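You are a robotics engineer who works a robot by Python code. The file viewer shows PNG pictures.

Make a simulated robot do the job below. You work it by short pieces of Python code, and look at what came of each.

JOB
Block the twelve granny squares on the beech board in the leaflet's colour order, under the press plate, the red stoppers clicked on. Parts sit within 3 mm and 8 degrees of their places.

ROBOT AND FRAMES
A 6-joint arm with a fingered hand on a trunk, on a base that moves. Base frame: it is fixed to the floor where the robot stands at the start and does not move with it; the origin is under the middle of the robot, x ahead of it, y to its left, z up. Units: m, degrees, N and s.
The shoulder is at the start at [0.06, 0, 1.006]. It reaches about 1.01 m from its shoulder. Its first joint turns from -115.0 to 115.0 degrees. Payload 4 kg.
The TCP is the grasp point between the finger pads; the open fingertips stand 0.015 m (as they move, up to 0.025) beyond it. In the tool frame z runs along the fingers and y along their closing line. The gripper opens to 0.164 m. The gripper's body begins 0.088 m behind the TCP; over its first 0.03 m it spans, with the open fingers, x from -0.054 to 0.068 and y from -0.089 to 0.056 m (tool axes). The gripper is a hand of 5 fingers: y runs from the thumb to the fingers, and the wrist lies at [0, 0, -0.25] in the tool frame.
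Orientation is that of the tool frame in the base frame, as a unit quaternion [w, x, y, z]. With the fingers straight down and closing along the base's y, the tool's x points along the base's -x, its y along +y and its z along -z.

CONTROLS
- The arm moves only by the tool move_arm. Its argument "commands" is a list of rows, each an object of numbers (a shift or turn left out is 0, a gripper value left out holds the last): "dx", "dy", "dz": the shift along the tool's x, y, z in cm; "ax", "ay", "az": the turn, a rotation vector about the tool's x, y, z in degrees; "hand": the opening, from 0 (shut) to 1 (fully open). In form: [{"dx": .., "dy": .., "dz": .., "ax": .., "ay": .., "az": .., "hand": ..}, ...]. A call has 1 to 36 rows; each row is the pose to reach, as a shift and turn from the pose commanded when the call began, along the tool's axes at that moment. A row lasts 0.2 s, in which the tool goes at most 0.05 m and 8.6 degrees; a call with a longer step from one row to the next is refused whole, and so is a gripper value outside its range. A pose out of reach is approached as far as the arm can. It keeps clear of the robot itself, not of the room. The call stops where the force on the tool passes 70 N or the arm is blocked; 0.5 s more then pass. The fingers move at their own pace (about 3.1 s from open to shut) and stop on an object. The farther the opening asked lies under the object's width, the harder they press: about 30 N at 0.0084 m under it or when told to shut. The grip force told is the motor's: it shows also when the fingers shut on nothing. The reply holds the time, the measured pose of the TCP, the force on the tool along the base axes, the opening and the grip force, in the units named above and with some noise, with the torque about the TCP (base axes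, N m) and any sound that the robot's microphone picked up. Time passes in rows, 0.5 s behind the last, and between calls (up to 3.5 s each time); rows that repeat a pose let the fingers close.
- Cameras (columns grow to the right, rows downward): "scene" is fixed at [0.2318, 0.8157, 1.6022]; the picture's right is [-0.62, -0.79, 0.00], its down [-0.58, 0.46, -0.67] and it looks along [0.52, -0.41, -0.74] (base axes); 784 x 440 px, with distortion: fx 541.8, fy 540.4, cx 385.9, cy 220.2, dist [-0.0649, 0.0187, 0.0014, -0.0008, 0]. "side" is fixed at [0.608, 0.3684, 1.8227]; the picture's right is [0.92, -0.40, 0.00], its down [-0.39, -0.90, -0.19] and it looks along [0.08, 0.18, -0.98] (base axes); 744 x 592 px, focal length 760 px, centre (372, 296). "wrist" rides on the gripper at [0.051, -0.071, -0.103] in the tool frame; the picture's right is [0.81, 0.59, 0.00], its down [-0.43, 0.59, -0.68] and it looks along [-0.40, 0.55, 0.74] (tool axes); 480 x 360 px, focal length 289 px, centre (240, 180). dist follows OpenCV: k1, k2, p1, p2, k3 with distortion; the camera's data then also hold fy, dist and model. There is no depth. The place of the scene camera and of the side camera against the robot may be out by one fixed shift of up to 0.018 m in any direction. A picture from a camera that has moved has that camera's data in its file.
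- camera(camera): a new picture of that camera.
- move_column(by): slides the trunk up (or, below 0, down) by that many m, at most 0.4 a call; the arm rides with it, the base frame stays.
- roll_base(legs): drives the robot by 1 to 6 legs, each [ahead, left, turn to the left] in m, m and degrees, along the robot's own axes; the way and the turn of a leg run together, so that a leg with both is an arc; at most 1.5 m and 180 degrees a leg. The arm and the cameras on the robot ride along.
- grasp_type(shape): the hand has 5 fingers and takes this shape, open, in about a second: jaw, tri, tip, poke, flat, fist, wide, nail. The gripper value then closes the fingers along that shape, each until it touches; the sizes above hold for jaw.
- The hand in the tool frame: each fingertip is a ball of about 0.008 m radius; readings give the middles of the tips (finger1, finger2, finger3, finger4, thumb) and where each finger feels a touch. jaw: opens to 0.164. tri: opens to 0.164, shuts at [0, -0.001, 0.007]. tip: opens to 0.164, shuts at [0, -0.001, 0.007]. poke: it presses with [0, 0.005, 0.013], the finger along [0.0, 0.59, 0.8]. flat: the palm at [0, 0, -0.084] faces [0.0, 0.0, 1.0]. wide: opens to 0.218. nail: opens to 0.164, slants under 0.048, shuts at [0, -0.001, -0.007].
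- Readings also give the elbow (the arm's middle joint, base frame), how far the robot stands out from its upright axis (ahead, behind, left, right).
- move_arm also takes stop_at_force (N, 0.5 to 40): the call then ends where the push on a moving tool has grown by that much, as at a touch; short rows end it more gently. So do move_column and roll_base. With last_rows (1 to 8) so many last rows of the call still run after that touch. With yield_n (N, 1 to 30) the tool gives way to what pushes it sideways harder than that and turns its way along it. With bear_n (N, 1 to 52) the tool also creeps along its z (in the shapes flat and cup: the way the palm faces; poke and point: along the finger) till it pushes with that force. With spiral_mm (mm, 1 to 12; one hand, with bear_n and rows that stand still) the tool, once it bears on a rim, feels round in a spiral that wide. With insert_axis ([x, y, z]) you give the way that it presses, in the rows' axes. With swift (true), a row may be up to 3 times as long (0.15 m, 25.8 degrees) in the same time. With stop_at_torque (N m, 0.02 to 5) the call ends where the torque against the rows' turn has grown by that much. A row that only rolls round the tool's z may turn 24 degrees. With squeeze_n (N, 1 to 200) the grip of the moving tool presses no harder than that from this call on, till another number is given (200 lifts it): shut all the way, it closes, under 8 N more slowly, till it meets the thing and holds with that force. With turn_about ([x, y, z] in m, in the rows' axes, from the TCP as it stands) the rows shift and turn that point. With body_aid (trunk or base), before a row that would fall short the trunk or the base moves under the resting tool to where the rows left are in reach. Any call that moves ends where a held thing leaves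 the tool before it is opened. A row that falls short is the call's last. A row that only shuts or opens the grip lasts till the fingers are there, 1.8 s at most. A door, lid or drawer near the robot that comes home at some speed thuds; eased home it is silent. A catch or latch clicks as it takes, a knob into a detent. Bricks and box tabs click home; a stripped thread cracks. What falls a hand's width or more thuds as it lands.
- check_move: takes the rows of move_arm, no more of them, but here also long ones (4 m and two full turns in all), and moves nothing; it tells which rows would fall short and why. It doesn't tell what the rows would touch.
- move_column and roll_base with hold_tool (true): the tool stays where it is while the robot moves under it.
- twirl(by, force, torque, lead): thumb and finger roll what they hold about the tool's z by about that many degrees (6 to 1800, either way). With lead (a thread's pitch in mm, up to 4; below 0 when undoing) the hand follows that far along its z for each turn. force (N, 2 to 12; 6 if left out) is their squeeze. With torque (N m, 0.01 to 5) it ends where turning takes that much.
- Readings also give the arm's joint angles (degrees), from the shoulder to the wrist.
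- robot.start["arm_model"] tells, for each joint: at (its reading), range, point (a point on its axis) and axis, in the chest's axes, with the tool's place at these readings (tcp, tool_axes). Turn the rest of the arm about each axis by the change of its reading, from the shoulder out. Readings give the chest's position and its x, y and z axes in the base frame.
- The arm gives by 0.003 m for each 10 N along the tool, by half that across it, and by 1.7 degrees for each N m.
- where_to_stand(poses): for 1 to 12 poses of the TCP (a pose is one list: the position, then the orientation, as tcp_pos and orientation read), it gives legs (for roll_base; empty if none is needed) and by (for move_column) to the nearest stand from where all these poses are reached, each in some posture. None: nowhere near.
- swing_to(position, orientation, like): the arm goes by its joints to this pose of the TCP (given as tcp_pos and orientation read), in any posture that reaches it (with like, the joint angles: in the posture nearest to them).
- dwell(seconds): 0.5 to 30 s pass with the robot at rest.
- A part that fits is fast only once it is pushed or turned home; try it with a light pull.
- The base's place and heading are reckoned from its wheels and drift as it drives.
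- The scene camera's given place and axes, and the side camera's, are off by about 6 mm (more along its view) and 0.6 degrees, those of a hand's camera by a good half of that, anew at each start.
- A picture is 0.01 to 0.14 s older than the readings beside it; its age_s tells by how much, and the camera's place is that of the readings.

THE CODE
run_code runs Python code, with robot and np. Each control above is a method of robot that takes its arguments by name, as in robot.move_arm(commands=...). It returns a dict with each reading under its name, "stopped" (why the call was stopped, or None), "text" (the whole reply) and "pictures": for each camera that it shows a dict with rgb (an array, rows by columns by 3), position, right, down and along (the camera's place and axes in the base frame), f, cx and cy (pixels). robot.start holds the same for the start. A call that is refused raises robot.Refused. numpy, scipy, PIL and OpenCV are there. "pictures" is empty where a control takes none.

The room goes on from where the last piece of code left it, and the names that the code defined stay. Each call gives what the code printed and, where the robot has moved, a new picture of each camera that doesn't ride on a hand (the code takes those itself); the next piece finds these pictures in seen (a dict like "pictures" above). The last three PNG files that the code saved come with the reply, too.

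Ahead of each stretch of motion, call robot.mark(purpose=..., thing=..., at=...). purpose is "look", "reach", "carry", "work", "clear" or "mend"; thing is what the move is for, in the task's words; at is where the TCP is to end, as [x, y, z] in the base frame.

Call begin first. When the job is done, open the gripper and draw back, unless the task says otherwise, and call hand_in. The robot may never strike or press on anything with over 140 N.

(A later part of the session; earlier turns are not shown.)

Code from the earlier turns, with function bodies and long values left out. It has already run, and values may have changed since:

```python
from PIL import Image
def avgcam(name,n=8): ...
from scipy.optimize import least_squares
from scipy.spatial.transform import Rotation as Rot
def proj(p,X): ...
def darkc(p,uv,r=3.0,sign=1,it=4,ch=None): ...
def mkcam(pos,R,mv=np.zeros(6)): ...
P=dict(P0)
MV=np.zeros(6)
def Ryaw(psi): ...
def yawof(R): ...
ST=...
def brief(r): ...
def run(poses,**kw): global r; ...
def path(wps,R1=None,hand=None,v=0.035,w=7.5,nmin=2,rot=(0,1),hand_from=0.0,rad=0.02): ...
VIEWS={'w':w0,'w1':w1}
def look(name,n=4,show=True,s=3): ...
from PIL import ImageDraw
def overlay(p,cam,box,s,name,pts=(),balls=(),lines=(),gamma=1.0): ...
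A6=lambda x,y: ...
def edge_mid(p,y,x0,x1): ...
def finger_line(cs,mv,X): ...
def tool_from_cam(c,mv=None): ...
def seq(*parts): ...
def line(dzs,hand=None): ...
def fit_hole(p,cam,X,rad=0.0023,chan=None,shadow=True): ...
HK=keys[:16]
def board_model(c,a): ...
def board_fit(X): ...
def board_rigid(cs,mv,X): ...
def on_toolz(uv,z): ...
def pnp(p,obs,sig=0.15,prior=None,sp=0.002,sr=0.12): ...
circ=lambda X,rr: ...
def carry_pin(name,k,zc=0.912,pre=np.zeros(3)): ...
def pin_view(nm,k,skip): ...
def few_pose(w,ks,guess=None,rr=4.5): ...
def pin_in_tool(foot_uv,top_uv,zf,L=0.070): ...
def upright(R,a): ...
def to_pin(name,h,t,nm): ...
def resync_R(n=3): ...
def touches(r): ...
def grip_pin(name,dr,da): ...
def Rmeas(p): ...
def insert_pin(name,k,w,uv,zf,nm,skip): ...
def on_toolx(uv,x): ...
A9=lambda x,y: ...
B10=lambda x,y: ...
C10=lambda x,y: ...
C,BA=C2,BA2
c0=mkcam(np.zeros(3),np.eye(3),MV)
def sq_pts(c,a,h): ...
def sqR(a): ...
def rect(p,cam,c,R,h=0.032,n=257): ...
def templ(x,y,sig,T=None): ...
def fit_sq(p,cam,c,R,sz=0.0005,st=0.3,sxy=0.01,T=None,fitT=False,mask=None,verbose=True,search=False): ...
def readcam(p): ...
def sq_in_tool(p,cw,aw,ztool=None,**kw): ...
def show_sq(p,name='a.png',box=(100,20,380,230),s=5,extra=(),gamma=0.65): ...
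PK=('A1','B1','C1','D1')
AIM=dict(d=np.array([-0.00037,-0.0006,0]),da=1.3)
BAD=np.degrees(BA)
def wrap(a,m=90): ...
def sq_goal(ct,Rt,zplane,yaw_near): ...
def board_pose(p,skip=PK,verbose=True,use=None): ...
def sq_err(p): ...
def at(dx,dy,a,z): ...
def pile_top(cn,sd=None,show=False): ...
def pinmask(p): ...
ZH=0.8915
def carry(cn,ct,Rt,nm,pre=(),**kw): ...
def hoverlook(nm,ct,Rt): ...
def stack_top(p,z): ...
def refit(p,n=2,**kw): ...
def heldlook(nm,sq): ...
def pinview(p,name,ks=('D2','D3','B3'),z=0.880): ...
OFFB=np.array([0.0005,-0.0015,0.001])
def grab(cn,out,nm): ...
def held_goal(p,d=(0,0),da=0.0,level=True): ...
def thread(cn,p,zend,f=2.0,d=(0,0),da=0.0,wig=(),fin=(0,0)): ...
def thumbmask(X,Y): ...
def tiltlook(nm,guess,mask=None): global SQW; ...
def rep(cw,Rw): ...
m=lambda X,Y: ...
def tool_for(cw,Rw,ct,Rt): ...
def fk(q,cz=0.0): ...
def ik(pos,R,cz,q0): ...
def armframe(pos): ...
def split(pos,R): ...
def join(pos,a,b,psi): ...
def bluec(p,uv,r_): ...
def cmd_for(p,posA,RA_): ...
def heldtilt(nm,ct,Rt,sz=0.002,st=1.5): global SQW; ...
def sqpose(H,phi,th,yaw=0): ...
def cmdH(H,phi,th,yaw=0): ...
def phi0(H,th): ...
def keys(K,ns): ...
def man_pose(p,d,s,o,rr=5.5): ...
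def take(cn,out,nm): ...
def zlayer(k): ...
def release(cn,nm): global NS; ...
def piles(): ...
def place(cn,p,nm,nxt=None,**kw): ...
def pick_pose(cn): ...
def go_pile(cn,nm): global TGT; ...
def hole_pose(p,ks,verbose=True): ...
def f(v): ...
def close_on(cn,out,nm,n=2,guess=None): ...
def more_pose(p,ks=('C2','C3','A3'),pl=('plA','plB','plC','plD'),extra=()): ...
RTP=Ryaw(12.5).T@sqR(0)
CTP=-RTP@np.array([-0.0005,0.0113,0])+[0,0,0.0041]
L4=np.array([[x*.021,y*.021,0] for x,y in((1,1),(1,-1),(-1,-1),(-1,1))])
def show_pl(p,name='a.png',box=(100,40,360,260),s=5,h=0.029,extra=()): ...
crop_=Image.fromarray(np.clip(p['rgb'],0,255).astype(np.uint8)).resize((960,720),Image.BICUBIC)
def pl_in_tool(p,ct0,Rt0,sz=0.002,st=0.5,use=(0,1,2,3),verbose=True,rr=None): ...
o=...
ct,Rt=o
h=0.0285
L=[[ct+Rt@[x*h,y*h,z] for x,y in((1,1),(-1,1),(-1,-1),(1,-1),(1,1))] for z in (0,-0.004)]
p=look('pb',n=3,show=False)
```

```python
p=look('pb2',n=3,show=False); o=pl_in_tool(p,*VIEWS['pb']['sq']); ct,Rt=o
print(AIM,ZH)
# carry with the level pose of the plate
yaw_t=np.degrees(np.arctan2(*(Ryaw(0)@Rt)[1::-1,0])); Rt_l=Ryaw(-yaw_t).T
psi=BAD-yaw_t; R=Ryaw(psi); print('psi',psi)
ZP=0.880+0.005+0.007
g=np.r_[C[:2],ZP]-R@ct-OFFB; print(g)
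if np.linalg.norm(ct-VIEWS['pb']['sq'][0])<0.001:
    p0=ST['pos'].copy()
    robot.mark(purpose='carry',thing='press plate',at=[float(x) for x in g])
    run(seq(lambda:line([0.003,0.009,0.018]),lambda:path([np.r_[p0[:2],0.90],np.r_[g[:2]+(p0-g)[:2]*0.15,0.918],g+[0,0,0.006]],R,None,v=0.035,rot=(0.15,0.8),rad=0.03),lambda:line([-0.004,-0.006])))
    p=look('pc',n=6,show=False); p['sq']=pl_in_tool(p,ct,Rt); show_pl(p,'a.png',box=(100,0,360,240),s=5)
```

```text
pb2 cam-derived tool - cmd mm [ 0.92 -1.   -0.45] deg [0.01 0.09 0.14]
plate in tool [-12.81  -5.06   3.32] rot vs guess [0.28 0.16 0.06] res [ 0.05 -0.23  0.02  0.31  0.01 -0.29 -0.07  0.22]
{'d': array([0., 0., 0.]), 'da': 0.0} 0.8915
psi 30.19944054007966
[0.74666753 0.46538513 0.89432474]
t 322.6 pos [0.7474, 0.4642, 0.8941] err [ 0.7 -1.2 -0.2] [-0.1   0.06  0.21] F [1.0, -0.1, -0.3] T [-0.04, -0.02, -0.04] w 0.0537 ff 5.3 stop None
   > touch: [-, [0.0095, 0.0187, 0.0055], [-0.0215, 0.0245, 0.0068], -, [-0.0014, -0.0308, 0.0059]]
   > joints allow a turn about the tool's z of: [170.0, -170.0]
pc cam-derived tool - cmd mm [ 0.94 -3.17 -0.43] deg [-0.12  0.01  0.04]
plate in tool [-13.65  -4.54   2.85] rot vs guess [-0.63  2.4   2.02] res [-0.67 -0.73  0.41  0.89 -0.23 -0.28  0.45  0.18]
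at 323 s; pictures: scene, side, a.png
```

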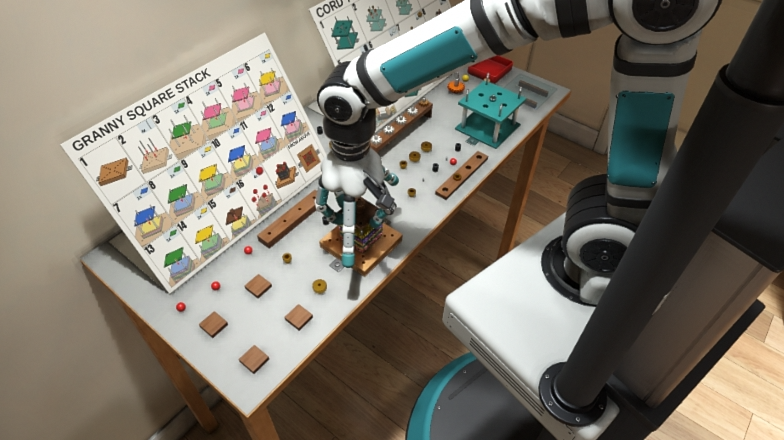

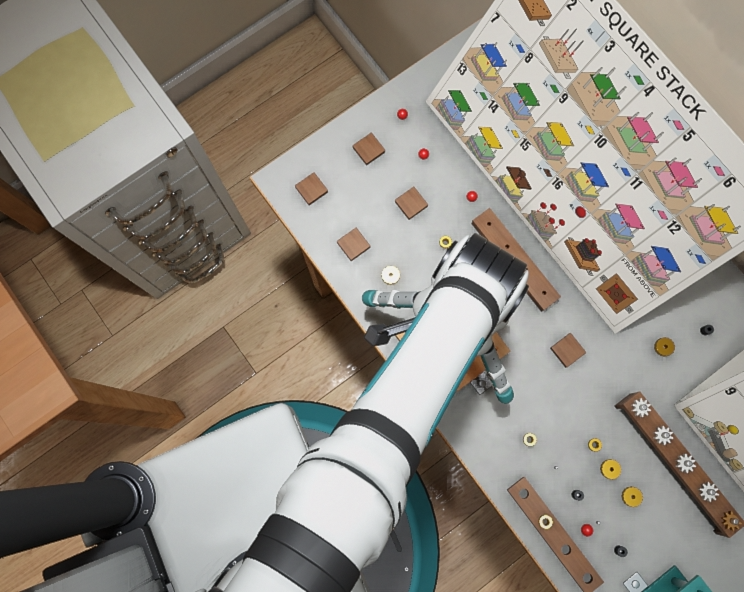

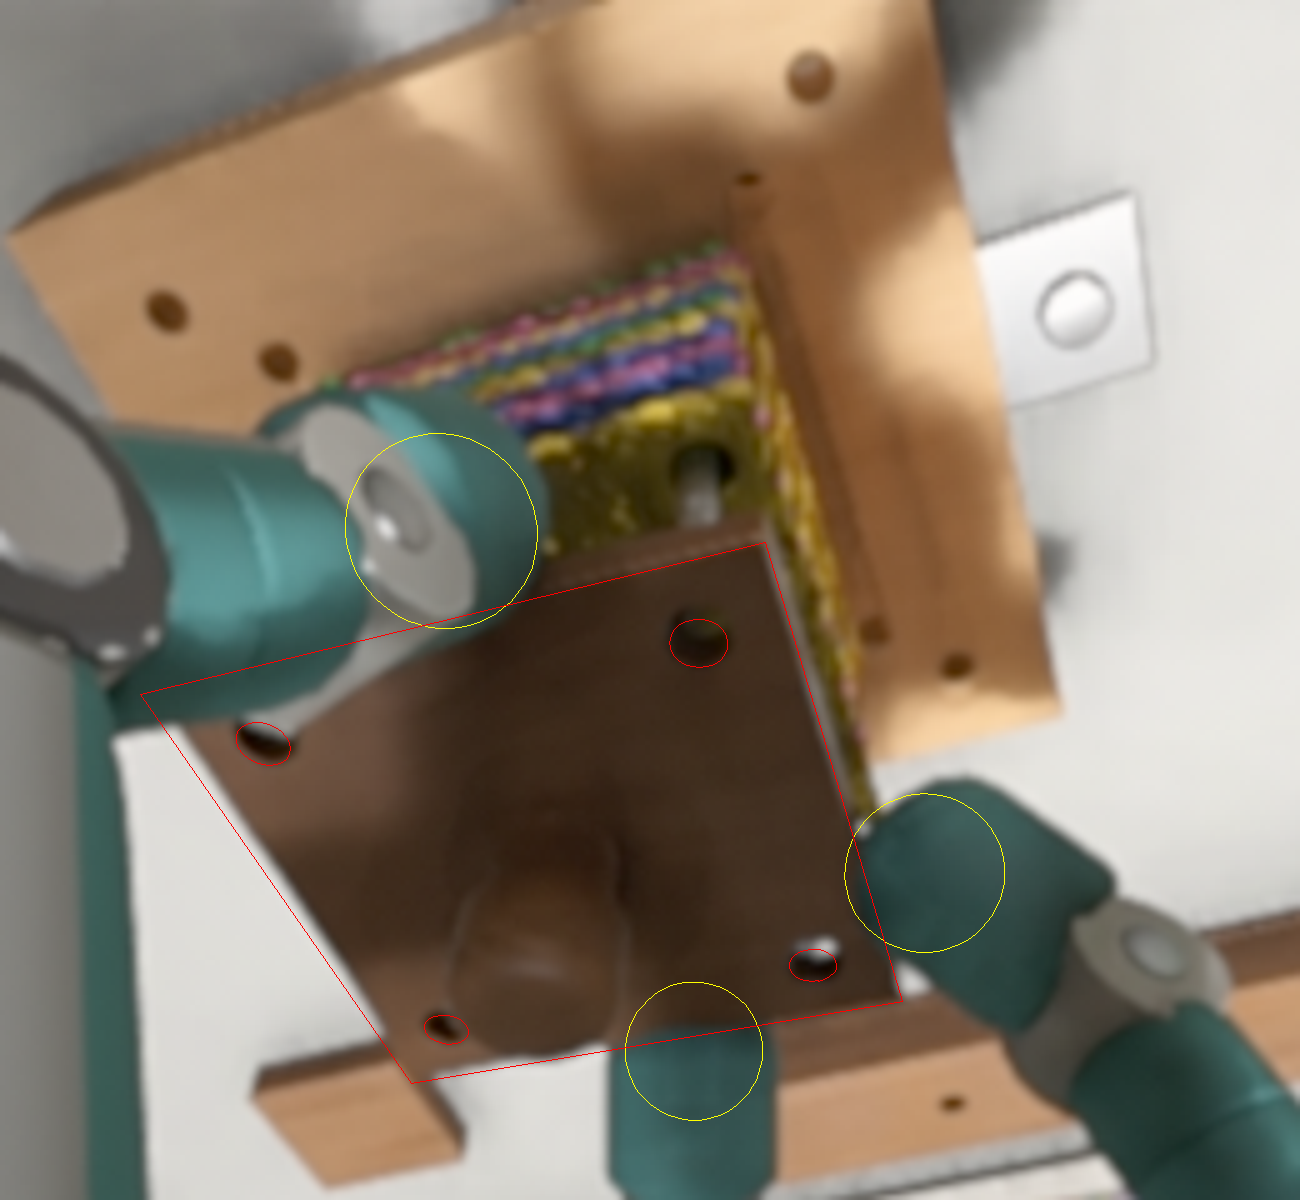

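```python
q=avgcam('wrist',10); print(np.abs(q['rgb']-p['rgb']).mean()); p['rgb']=q['rgb']
overlay(p,c0,(125,95,295,225),9,'a.png',gamma=0.55)
overlay(VIEWS['pb2'],c0,(125,95,295,225),9,'b.png',gamma=0.55)
```

```text
0.8619301697530865
at 323 s; pictures: a.png, b.png
```

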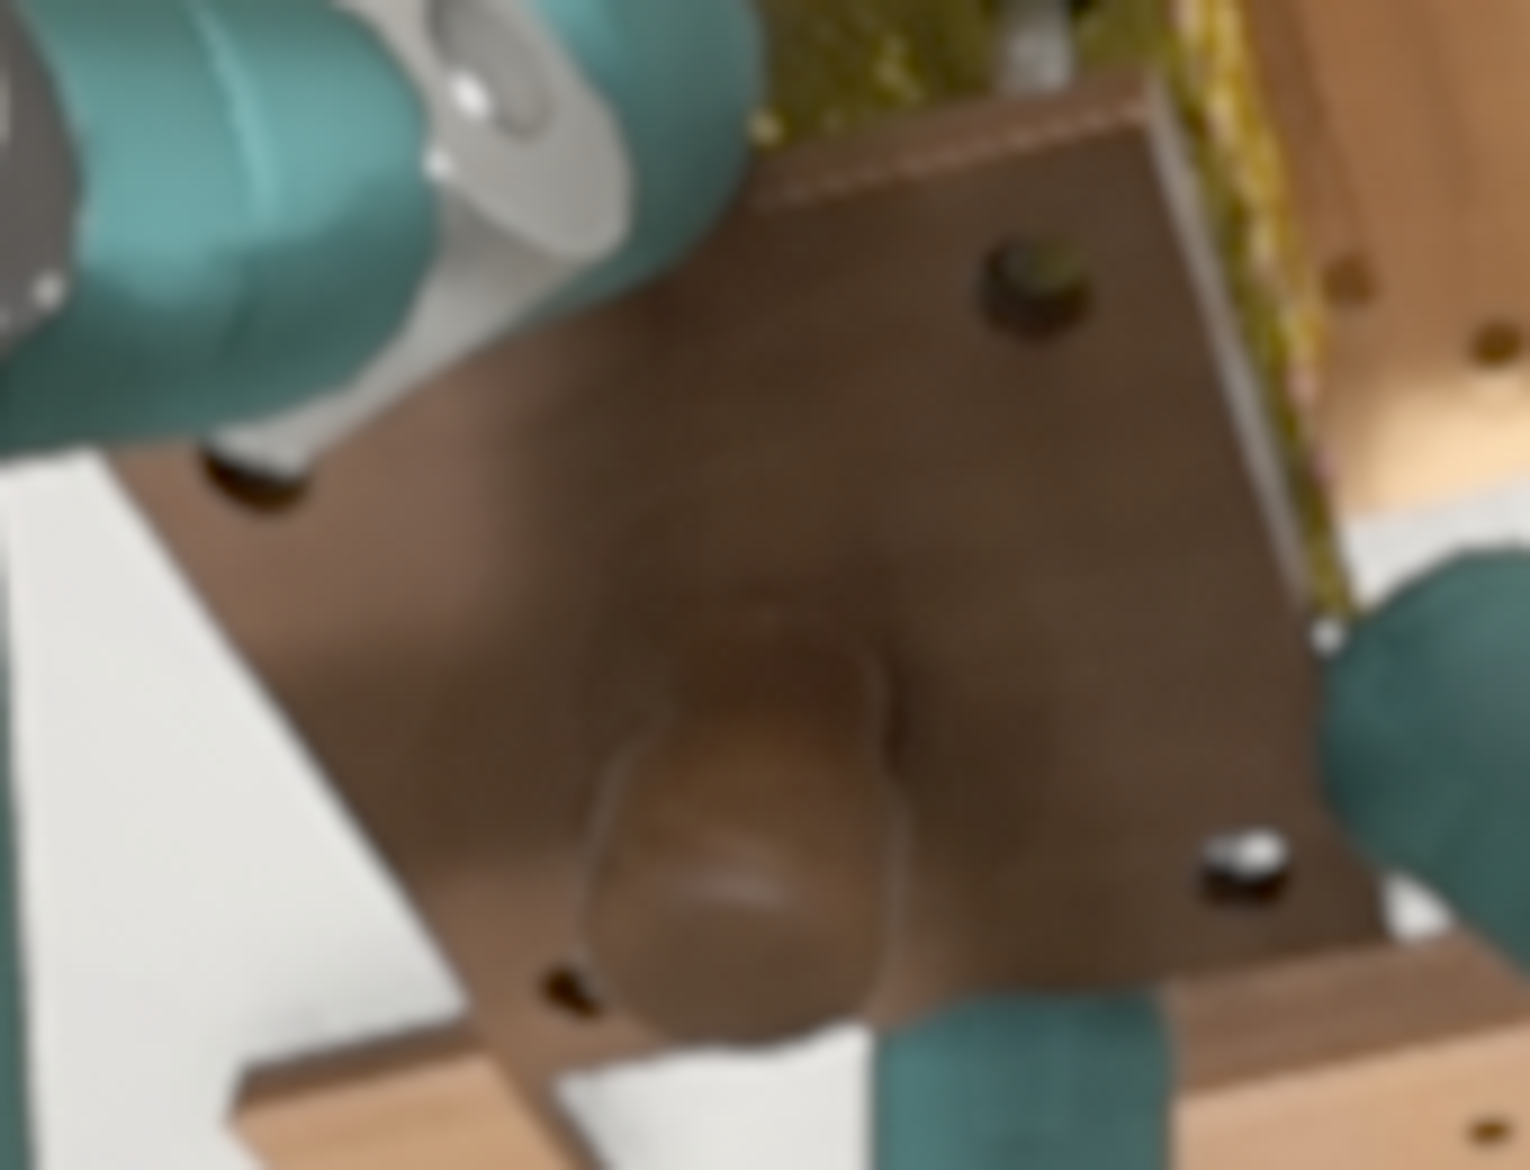

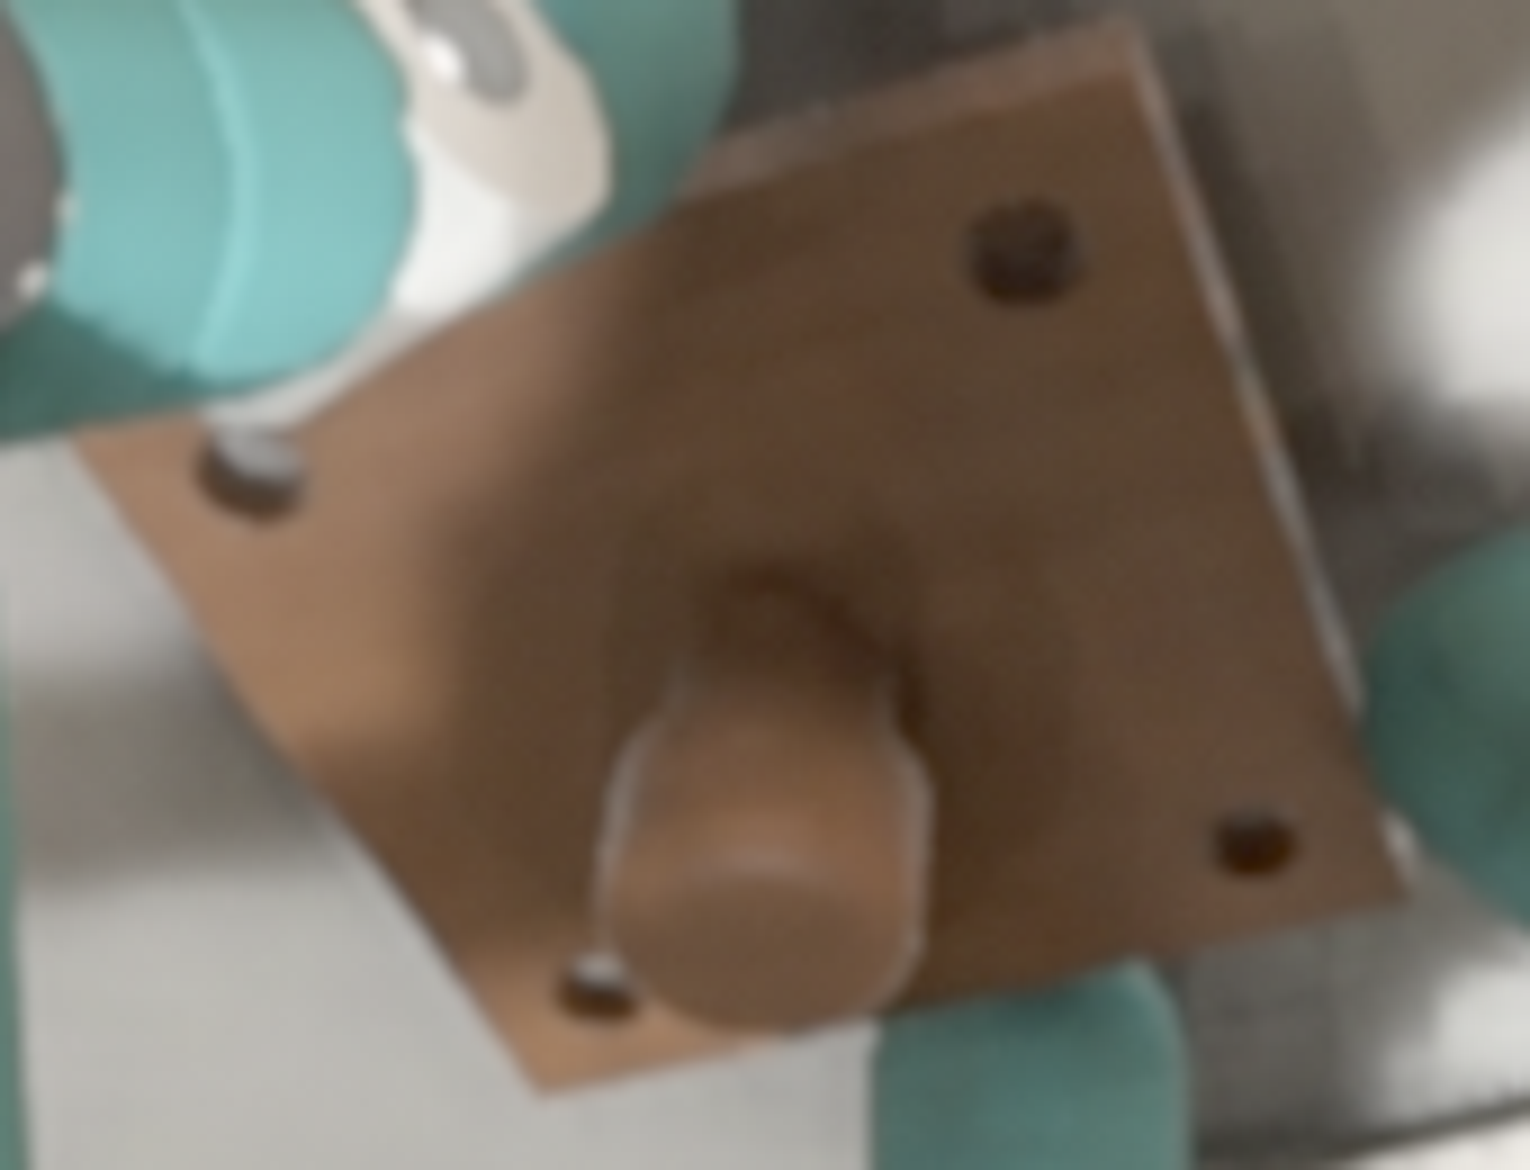

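```python
from scipy.ndimage import map_coordinates
def prof_edge(p,uv,n,half=2.5,sign=None):
    t=np.arange(-half,half+0.01,0.1); pts=uv[None]+t[:,None]*n[None]; tn=np.array([-n[1],n[0]])
    v=np.mean([[map_coordinates(p['rgb'][...,c],[(pts+o*tn)[:,1]-0.5,(pts+o*tn)[:,0]-0.5],order=3) for c in range(3)] for o in (-0.7,0,0.7)],0)
    g=np.gradient(v,0.1,axis=1); m=np.linalg.norm(g,axis=0) if sign is None else sign*g.mean(0)*1.73
    i=np.argmax(m)
    if i<2 or i>len(t)-3: return None
    return uv+t[i]*n,m[i]
def pl_edges(p,ct0,Rt0,segs,rims,h=0.029,rh=0.0025,th=0.004,free=False,sz=0.003,st=2.0,cam=None):
    cam=cam or c0
    ct,Rt=ct0,Rt0; par=np.array([h,rh,th])
    CN={'A':(1,1),'B':(1,-1),'C':(-1,-1),'D':(-1,1)}
    def model(k,a,par):
        if len(k)==1: return np.r_[np.array(CN[k])*0.021+par[1]*np.array([np.cos(a),np.sin(a)]),0]
        return np.r_[par[0]*((1-a)*np.array(CN[k[0]])+a*np.array(CN[k[1]])),-par[2]*(len(k)==3)]
    S=[(k,a,sg) for k,a0,a1,sg in segs for a in np.arange(a0,a1+1e-6,0.035)]+[(k,np.radians(a),sg) for k,a0,a1,sg in rims for a in np.arange(a0,a1+1e-6,25)]
    for it,half in enumerate((3.0,2.0,1.5,1.2)):
        obs=[]
        for k,a,sg in S:
            X=model(k,a,par); uv=proj(cam,ct+Rt@X)[0]; t=proj(cam,ct+Rt@model(k,a+0.01,par))[0]-uv; n=np.array([-t[1],t[0]])/np.linalg.norm(t)
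            cen=proj(cam,ct+Rt@(np.r_[np.array(CN[k])*0.021,0] if len(k)==1 else np.r_[0,0,X[2]]))[0]
            if n@(uv-cen)<0: n=-n
            o=prof_edge(p,uv,n,half,sg)
            if o is not None and o[1]>2.5: obs.append((k,a,n,o[0]))
        def f(v):
            R=Rot.from_rotvec(v[3:6]).as_matrix()@Rt0; c=ct0+v[:3]; pr=np.array([h,rh,th])+v[6:]
            return np.r_[[n@(proj(cam,c+R@model(k,a,pr))[0]-uv)/0.25 for k,a,n,uv in obs],v[2]/sz,v[3:5]/np.radians(st),v[6:]/(np.array([1e-3,3e-4,1e-3]) if free else np.array([3e-5,1e-4,1e-4]))]
        s=least_squares(f,np.zeros(9),x_scale=1e-3,loss='soft_l1'); ct=ct0+s.x[:3]; Rt=Rot.from_rotvec(s.x[3:6]).as_matrix()@Rt0; par=np.array([h,rh,th])+s.x[6:]
    e=s.fun[:len(obs)]*0.25
    print('ct',np.round(ct*1e3,2),'normal',np.round(np.degrees(Rt[:2,2]),2),'yaw',round(np.degrees(np.arctan2(Rt[1,0],Rt[0,0])),2),'par',np.round(par*1e3,2),'rms',np.round(np.sqrt((e**2).mean()),2),{k:(sum(o[0]==k for o in obs),round(float(np.mean([x for x,o in zip(e,obs) if o[0]==k])),2)) for k in set(o[0] for o in obs)})
    p['eobs']=obs; return ct,Rt,par
def show_e(p,o,name,box=(125,95,295,225),s=9):
    ct,Rt,par=o; h=par[0]
    L=[[ct+Rt@[x*h,y*h,0] for x,y in((1,1),(-1,1),(-1,-1),(1,-1),(1,1))],[ct+Rt@[x*h,y*h,-par[2]] for x,y in((1,1),(-1,1),(-1,-1))]]
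    for l in L4: L.append([ct+Rt@(l+[par[1]*np.cos(t),par[1]*np.sin(t),0]) for t in np.linspace(0,6.3,24)])
    overlay(p,c0,box,s,name,lines=L,gamma=0.55); im=Image.open(name); d=ImageDraw.Draw(im)
    for k,a,n,uv in p['eobs']:
        u,v=(uv-box[:2])*s; d.ellipse([u-2,v-2,u+2,v+2],fill=(0,255,255))
    im.save(name)
pa=VIEWS['pa2']
oa=pl_edges(pa,*pa['sq'],[('BC',0.05,0.95,1),('AB',0.05,0.4,1),('AB',0.82,0.95,1),('CD',0.45,0.92,1),('DA',0.1,0.8,1)],[('A',0,340,1),('D',0,340,1),('C',-60,40,1)],free=True,sz=0.0005,st=0.15)
show_e(pa,oa,'b.png',box=(125,85,300,230),s=8)
oc=pl_edges(p,*p['sq'],[('BC',0.22,0.8,1),('AB',0.04,0.28,1),('AB',0.8,0.93,1),('CD',0.66,0.95,1),('DA',0.04,0.5,1)],[('A',-30,90,1),('D',-70,130,1),('C',-60,40,1)],h=oa[2][0],rh=oa[2][1])
show_e(p,oc,'a.png')
```

```text
ct [-11.29  -2.51   4.19] normal [-0.36 -0.07] yaw 102.73 par [28.81  2.8   4.  ] rms 0.25 {'D': (14, -0.23), 'A': (14, 0.26), 'BC': (20, -0.01), 'DA': (19, -0.04), 'AB': (13, 0.07), 'C': (5, 0.13), 'CD': (12, 0.13)}
ct [-13.62  -4.35   3.77] normal [-3.48 -0.63] yaw 108.94 par [28.78  2.77  4.  ] rms 0.17 {'D': (8, -0.03), 'A': (5, 0.12), 'BC': (17, 0.02), 'DA': (14, 0.05), 'AB': (11, -0.07), 'C': (5, -0.03), 'CD': (8, 0.03)}
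at 323 s; pictures: b.png, a.png
```

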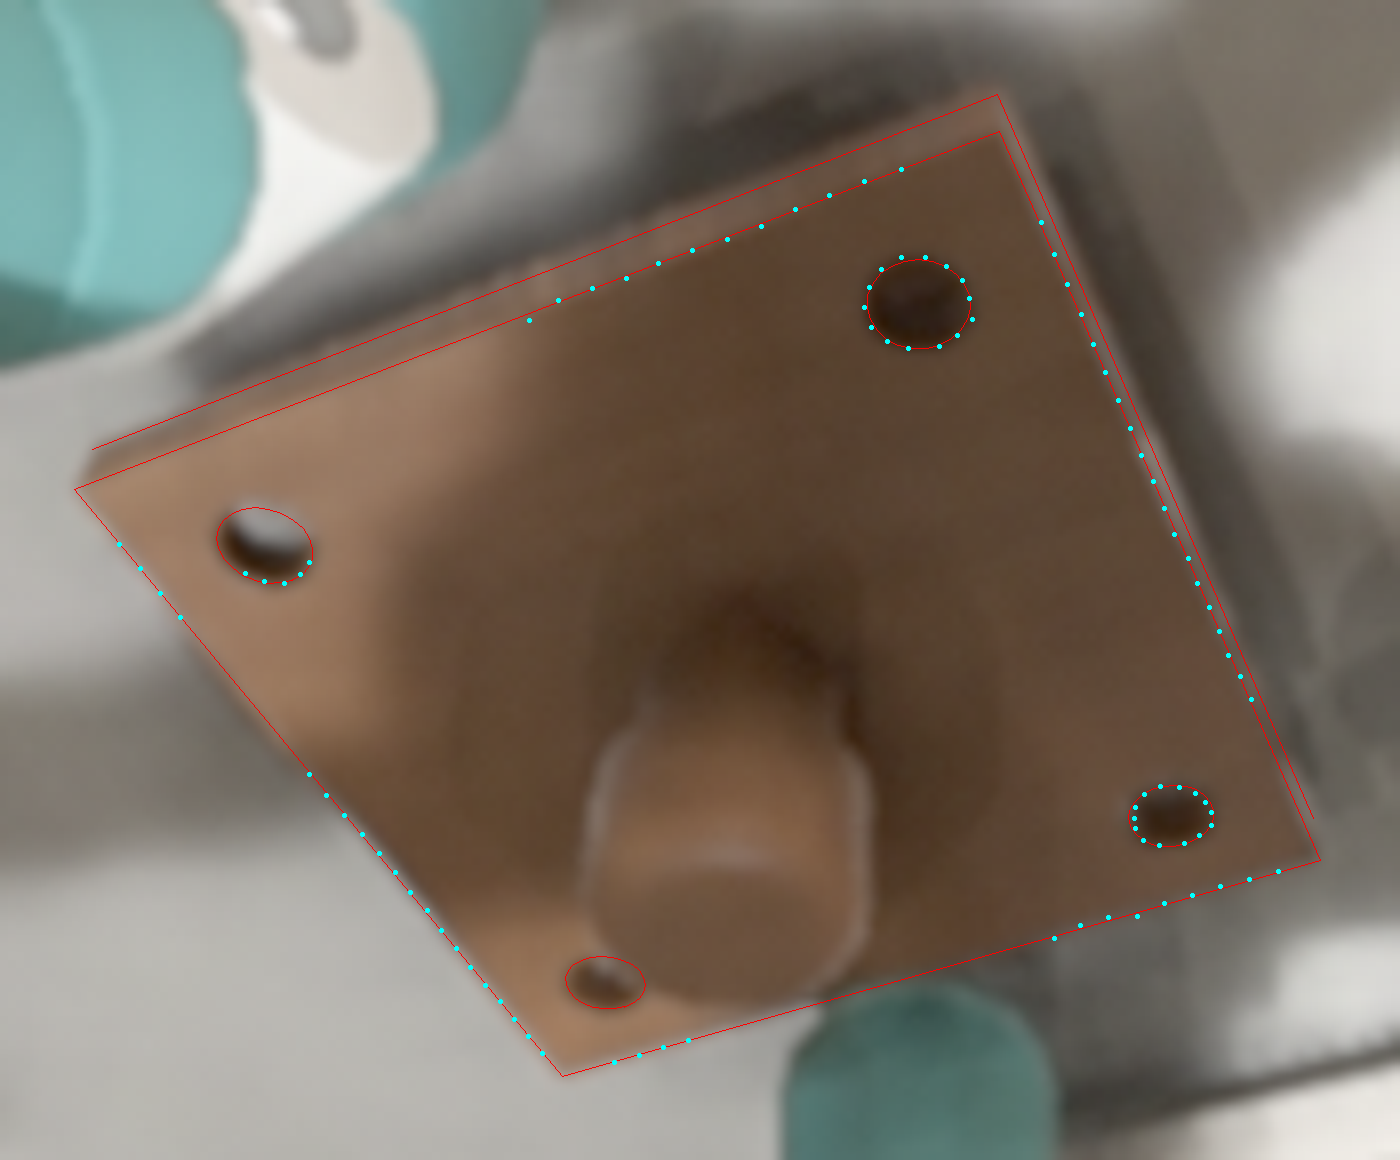

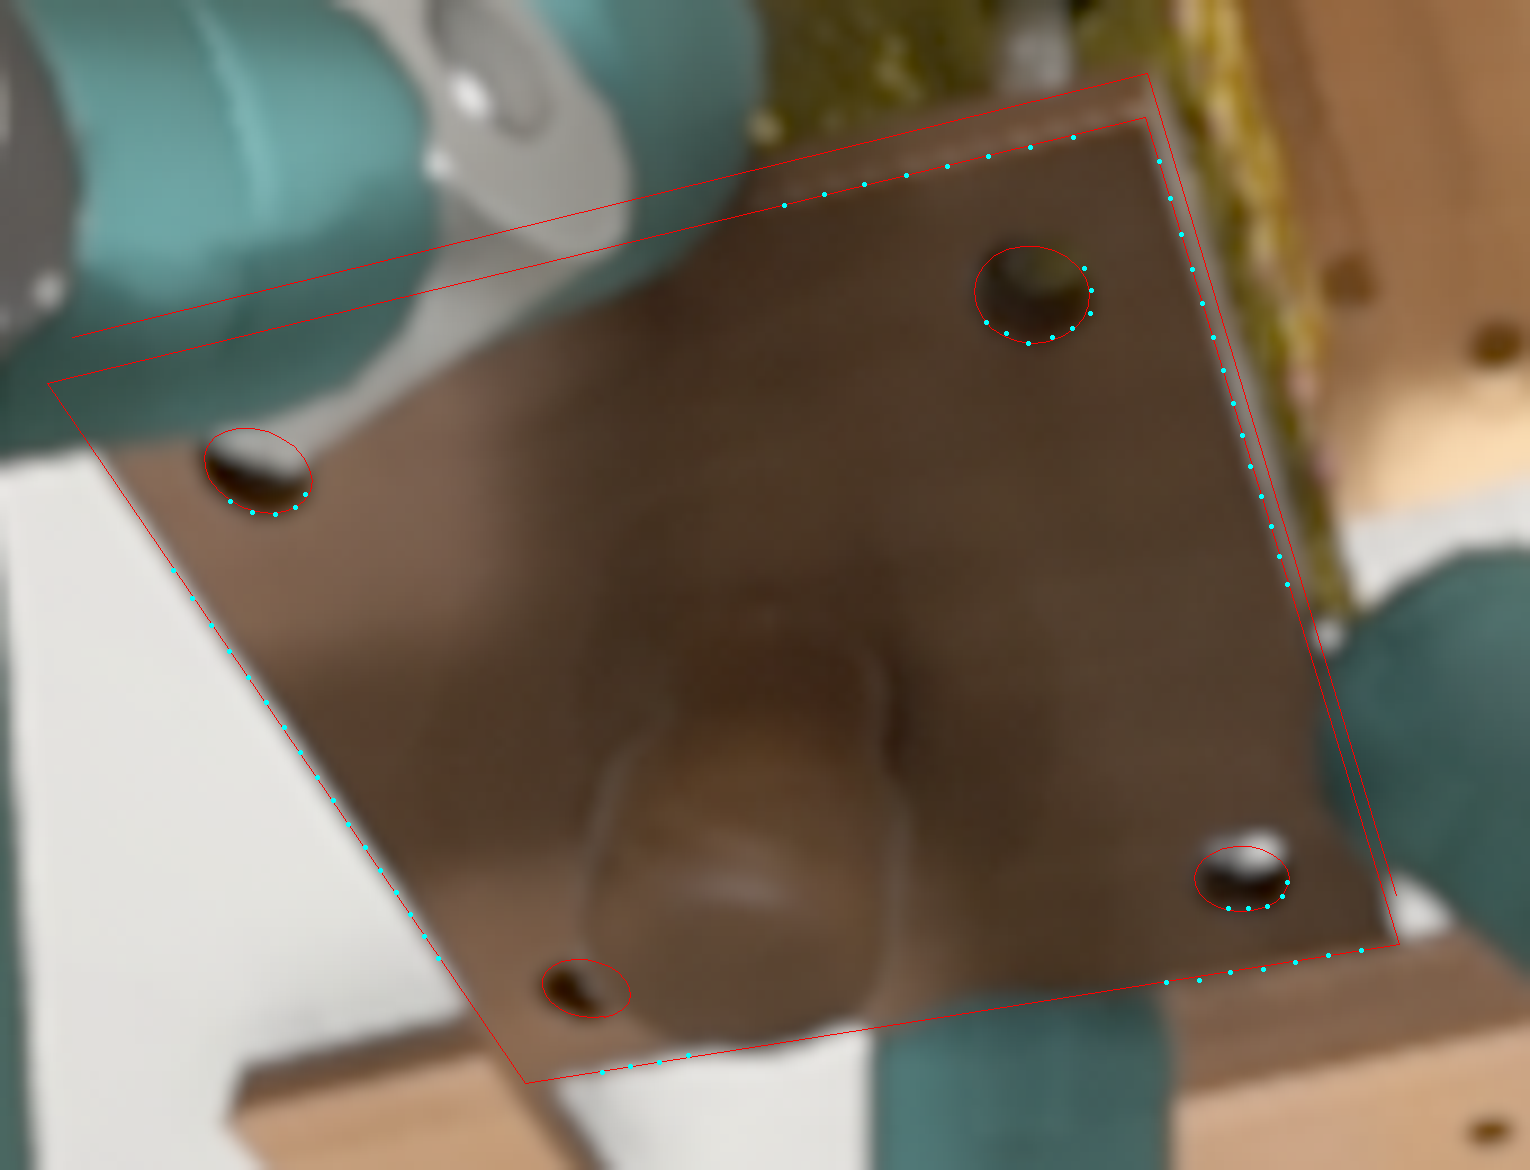

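```python
p['sq']=oc[:2]
board_pose(p); 
pos,R=p['fit']; c=p['cam']
for k in HK:
    if k not in PK: print(k,np.round(proj(c,P[k])[0],1))
obs=[]
for k in ('C2','C3','A3','A2','D3'):
    o=fit_hole(p,c,P[k],chan=[0,0.3,0.7]); print(k,np.round(o[0]-proj(c,P[k])[0],2),np.round(o[1:],2))
sq_err(p); ct,Rt=p['sq']; rep(pos+R@ct,R@Rt)
L=[[np.r_[P[k][:2],0.8674],np.r_[P[k][:2],0.880]] for k in PK]
overlay(p,c,(100,0,340,225),6,'a.png',pts=[P[k] for k in HK if k not in PK]+[np.r_[P[k][:2],z] for k in PK for z in (0.8674,0.880)],lines=L,gamma=0.55)
```

```text
board pnp rms 0.07 tool [0.74681 0.46388 0.89487] -cmd [ 0.14 -1.5   0.55] -read [-0.7   0.68  0.87] rot [-0.09  0.04  0.12] ['A3', 'C2', 'C3']
A0 [240.1 110.3]
A2 [275. 126.]
A3 [291.5 133.4]
B0 [210.7 119.2]
B2 [196.5 148. ]
B3 [190.2 160.8]
C0 [198.   91.5]
C2 [155.9  72.6]
C3 [133.4  62.5]
D0 [229.3  81.3]
D2 [249.8  39.5]
D3 [261.7  15.3]
C2 [-0.08  0.04] [0.84 0.04 2.53]
C3 [ 0.04 -0.01] [0.86 0.02 2.54]
A3 [-0.4  -0.29] [0.88 0.2  2.75]
A2 [-0.06  0.32] [0.67 0.12 2.38]
D3 [0.46 0.59] [0.65 0.11 2.71]
square - pins: mm [ 0.69 -0.34 71.71] deg -1.48
centre [ 0.6 -0.5 71.7] normal [ 0.009 -0.06   0.998] x [ 1.    -0.026 -0.01 ] tilt 3.5 {'A': [22.1, 19.9, 72.7], 'B': [21.0, -22.0, 70.2], 'C': [-21.0, -20.9, 70.7], 'D': [-19.8, 21.0, 73.2]}
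at 323 s; pictures: a.png
```

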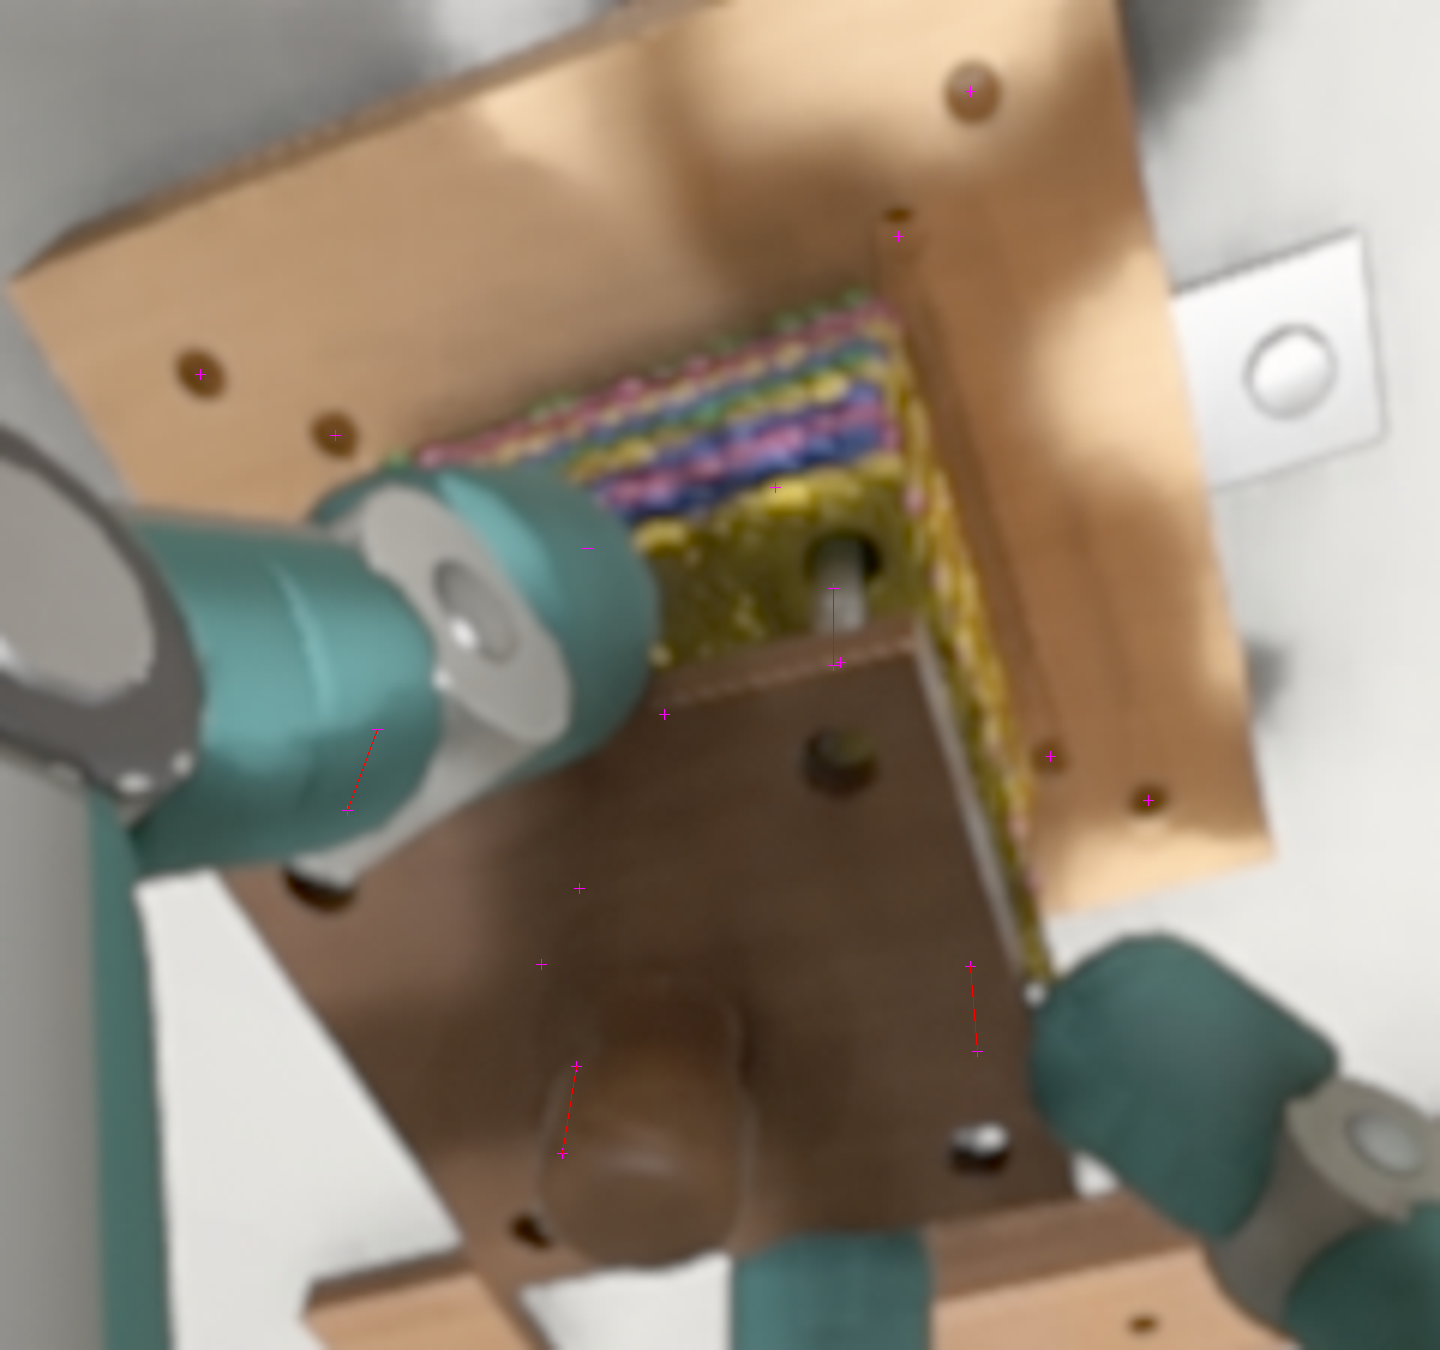

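```python
obs=[(P['C2'],fit_hole(p,c,P['C2'],chan=[0,0.3,0.7])[0]),(P['C3'],fit_hole(p,c,P['C3'],chan=[0,0.3,0.7])[0]),(P['A3'],darkc(p,proj(c,P['A3'])[0],r=3.6,ch=[0,.5,.5])),(P['A2'],darkc(p,proj(c,P['A2'])[0],r=3.6,ch=[0,.5,.5])),(P['D3'],darkc(p,proj(c,P['D3'])[0],r=6,ch=[0,.5,.5]))]
pos,R,e=pnp(p,obs,prior=p['read'],sig=0.25,sp=0.001,sr=0.1); print(np.round(e,2),np.round((pos-p['st']['pos'])*1e3,2),np.round(np.degrees(Rot.from_matrix(R@p['st']['R'].T).as_rotvec()),2))
p['fit']=(pos,R); p['cam']=c=mkcam(pos,R,MV); rep(pos+R@ct,R@Rt)
g=p['rgb'][...,2]
for y in (96,98,100,102,103): 
    s=g[y,233:248]; w=np.clip(s-np.percentile(s,20),0,None); print(y,np.round(s),(w*(np.arange(233,248)+0.5)).sum()/w.sum())
print(proj(c,np.r_[P['D1'][:2],0.870]))
print([k for k in VIEWS][-14:])
```

```text
[[ 0.21  0.03]
 [ 0.1   0.05]
 [ 0.02  0.56]
 [ 0.14  0.07]
 [-0.9  -1.43]] [-0.08 -1.57  0.53] [-0.08 -0.02  0.25]
centre [ 0.4 -0.5 71.7] normal [ 0.008 -0.06   0.998] x [ 1.    -0.024 -0.009] tilt 3.5 {'A': [21.9, 20.0, 72.7], 'B': [20.9, -22.0, 70.2], 'C': [-21.1, -21.0, 70.6], 'D': [-20.1, 21.0, 73.1]}
96 [ 3.  0.  2.  8. 14. 19. 22. 25. 27. 24. 12.  0.  1.  5.  5.] 240.5832632464255
98 [ 4.  5.  8. 15. 24. 34. 40. 42. 44. 41. 24. 10. 11. 10.  6.] 240.61361261518
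100 [ 4.  7. 13. 23. 40. 57. 61. 59. 63. 59. 41. 17.  7.  5.  4.] 240.37651985949742
102 [ 4.  7. 13. 22. 35. 45. 50. 58. 68. 66. 46. 22. 10.  8.  8.] 240.72289790667762
103 [ 2.  5. 13. 24. 35. 43. 47. 56. 67. 64. 44. 22. 13. 13. 12.] 240.77743986729337
[[239.14923036 100.94625619]]
['s11b', 's11c', 's11d', 's11e', 's12a', 's12b', 's12c', 's12d', 's12e', 'pa', 'pa2', 'pb', 'pb2', 'pc']
at 323 s; pictures: none, as the robot has not moved
```

```python
e=VIEWS['s12e']; 
board_pose(e)
ce=e['cam']
L=[[np.r_[P[k][:2],0.8674],np.r_[P[k][:2],0.880]] for k in PK]
overlay(e,ce,(100,20,340,240),6,'a.png',pts=[P[k] for k in HK if k not in PK]+[np.r_[P[k][:2],z] for k in PK for z in (0.8674,0.880)],lines=L,gamma=0.7)
Image.fromarray(pinview(e,'x')).save('b.png')
```

```text
too few holes
at 323 s; pictures: a.png, t.png, b.png
```

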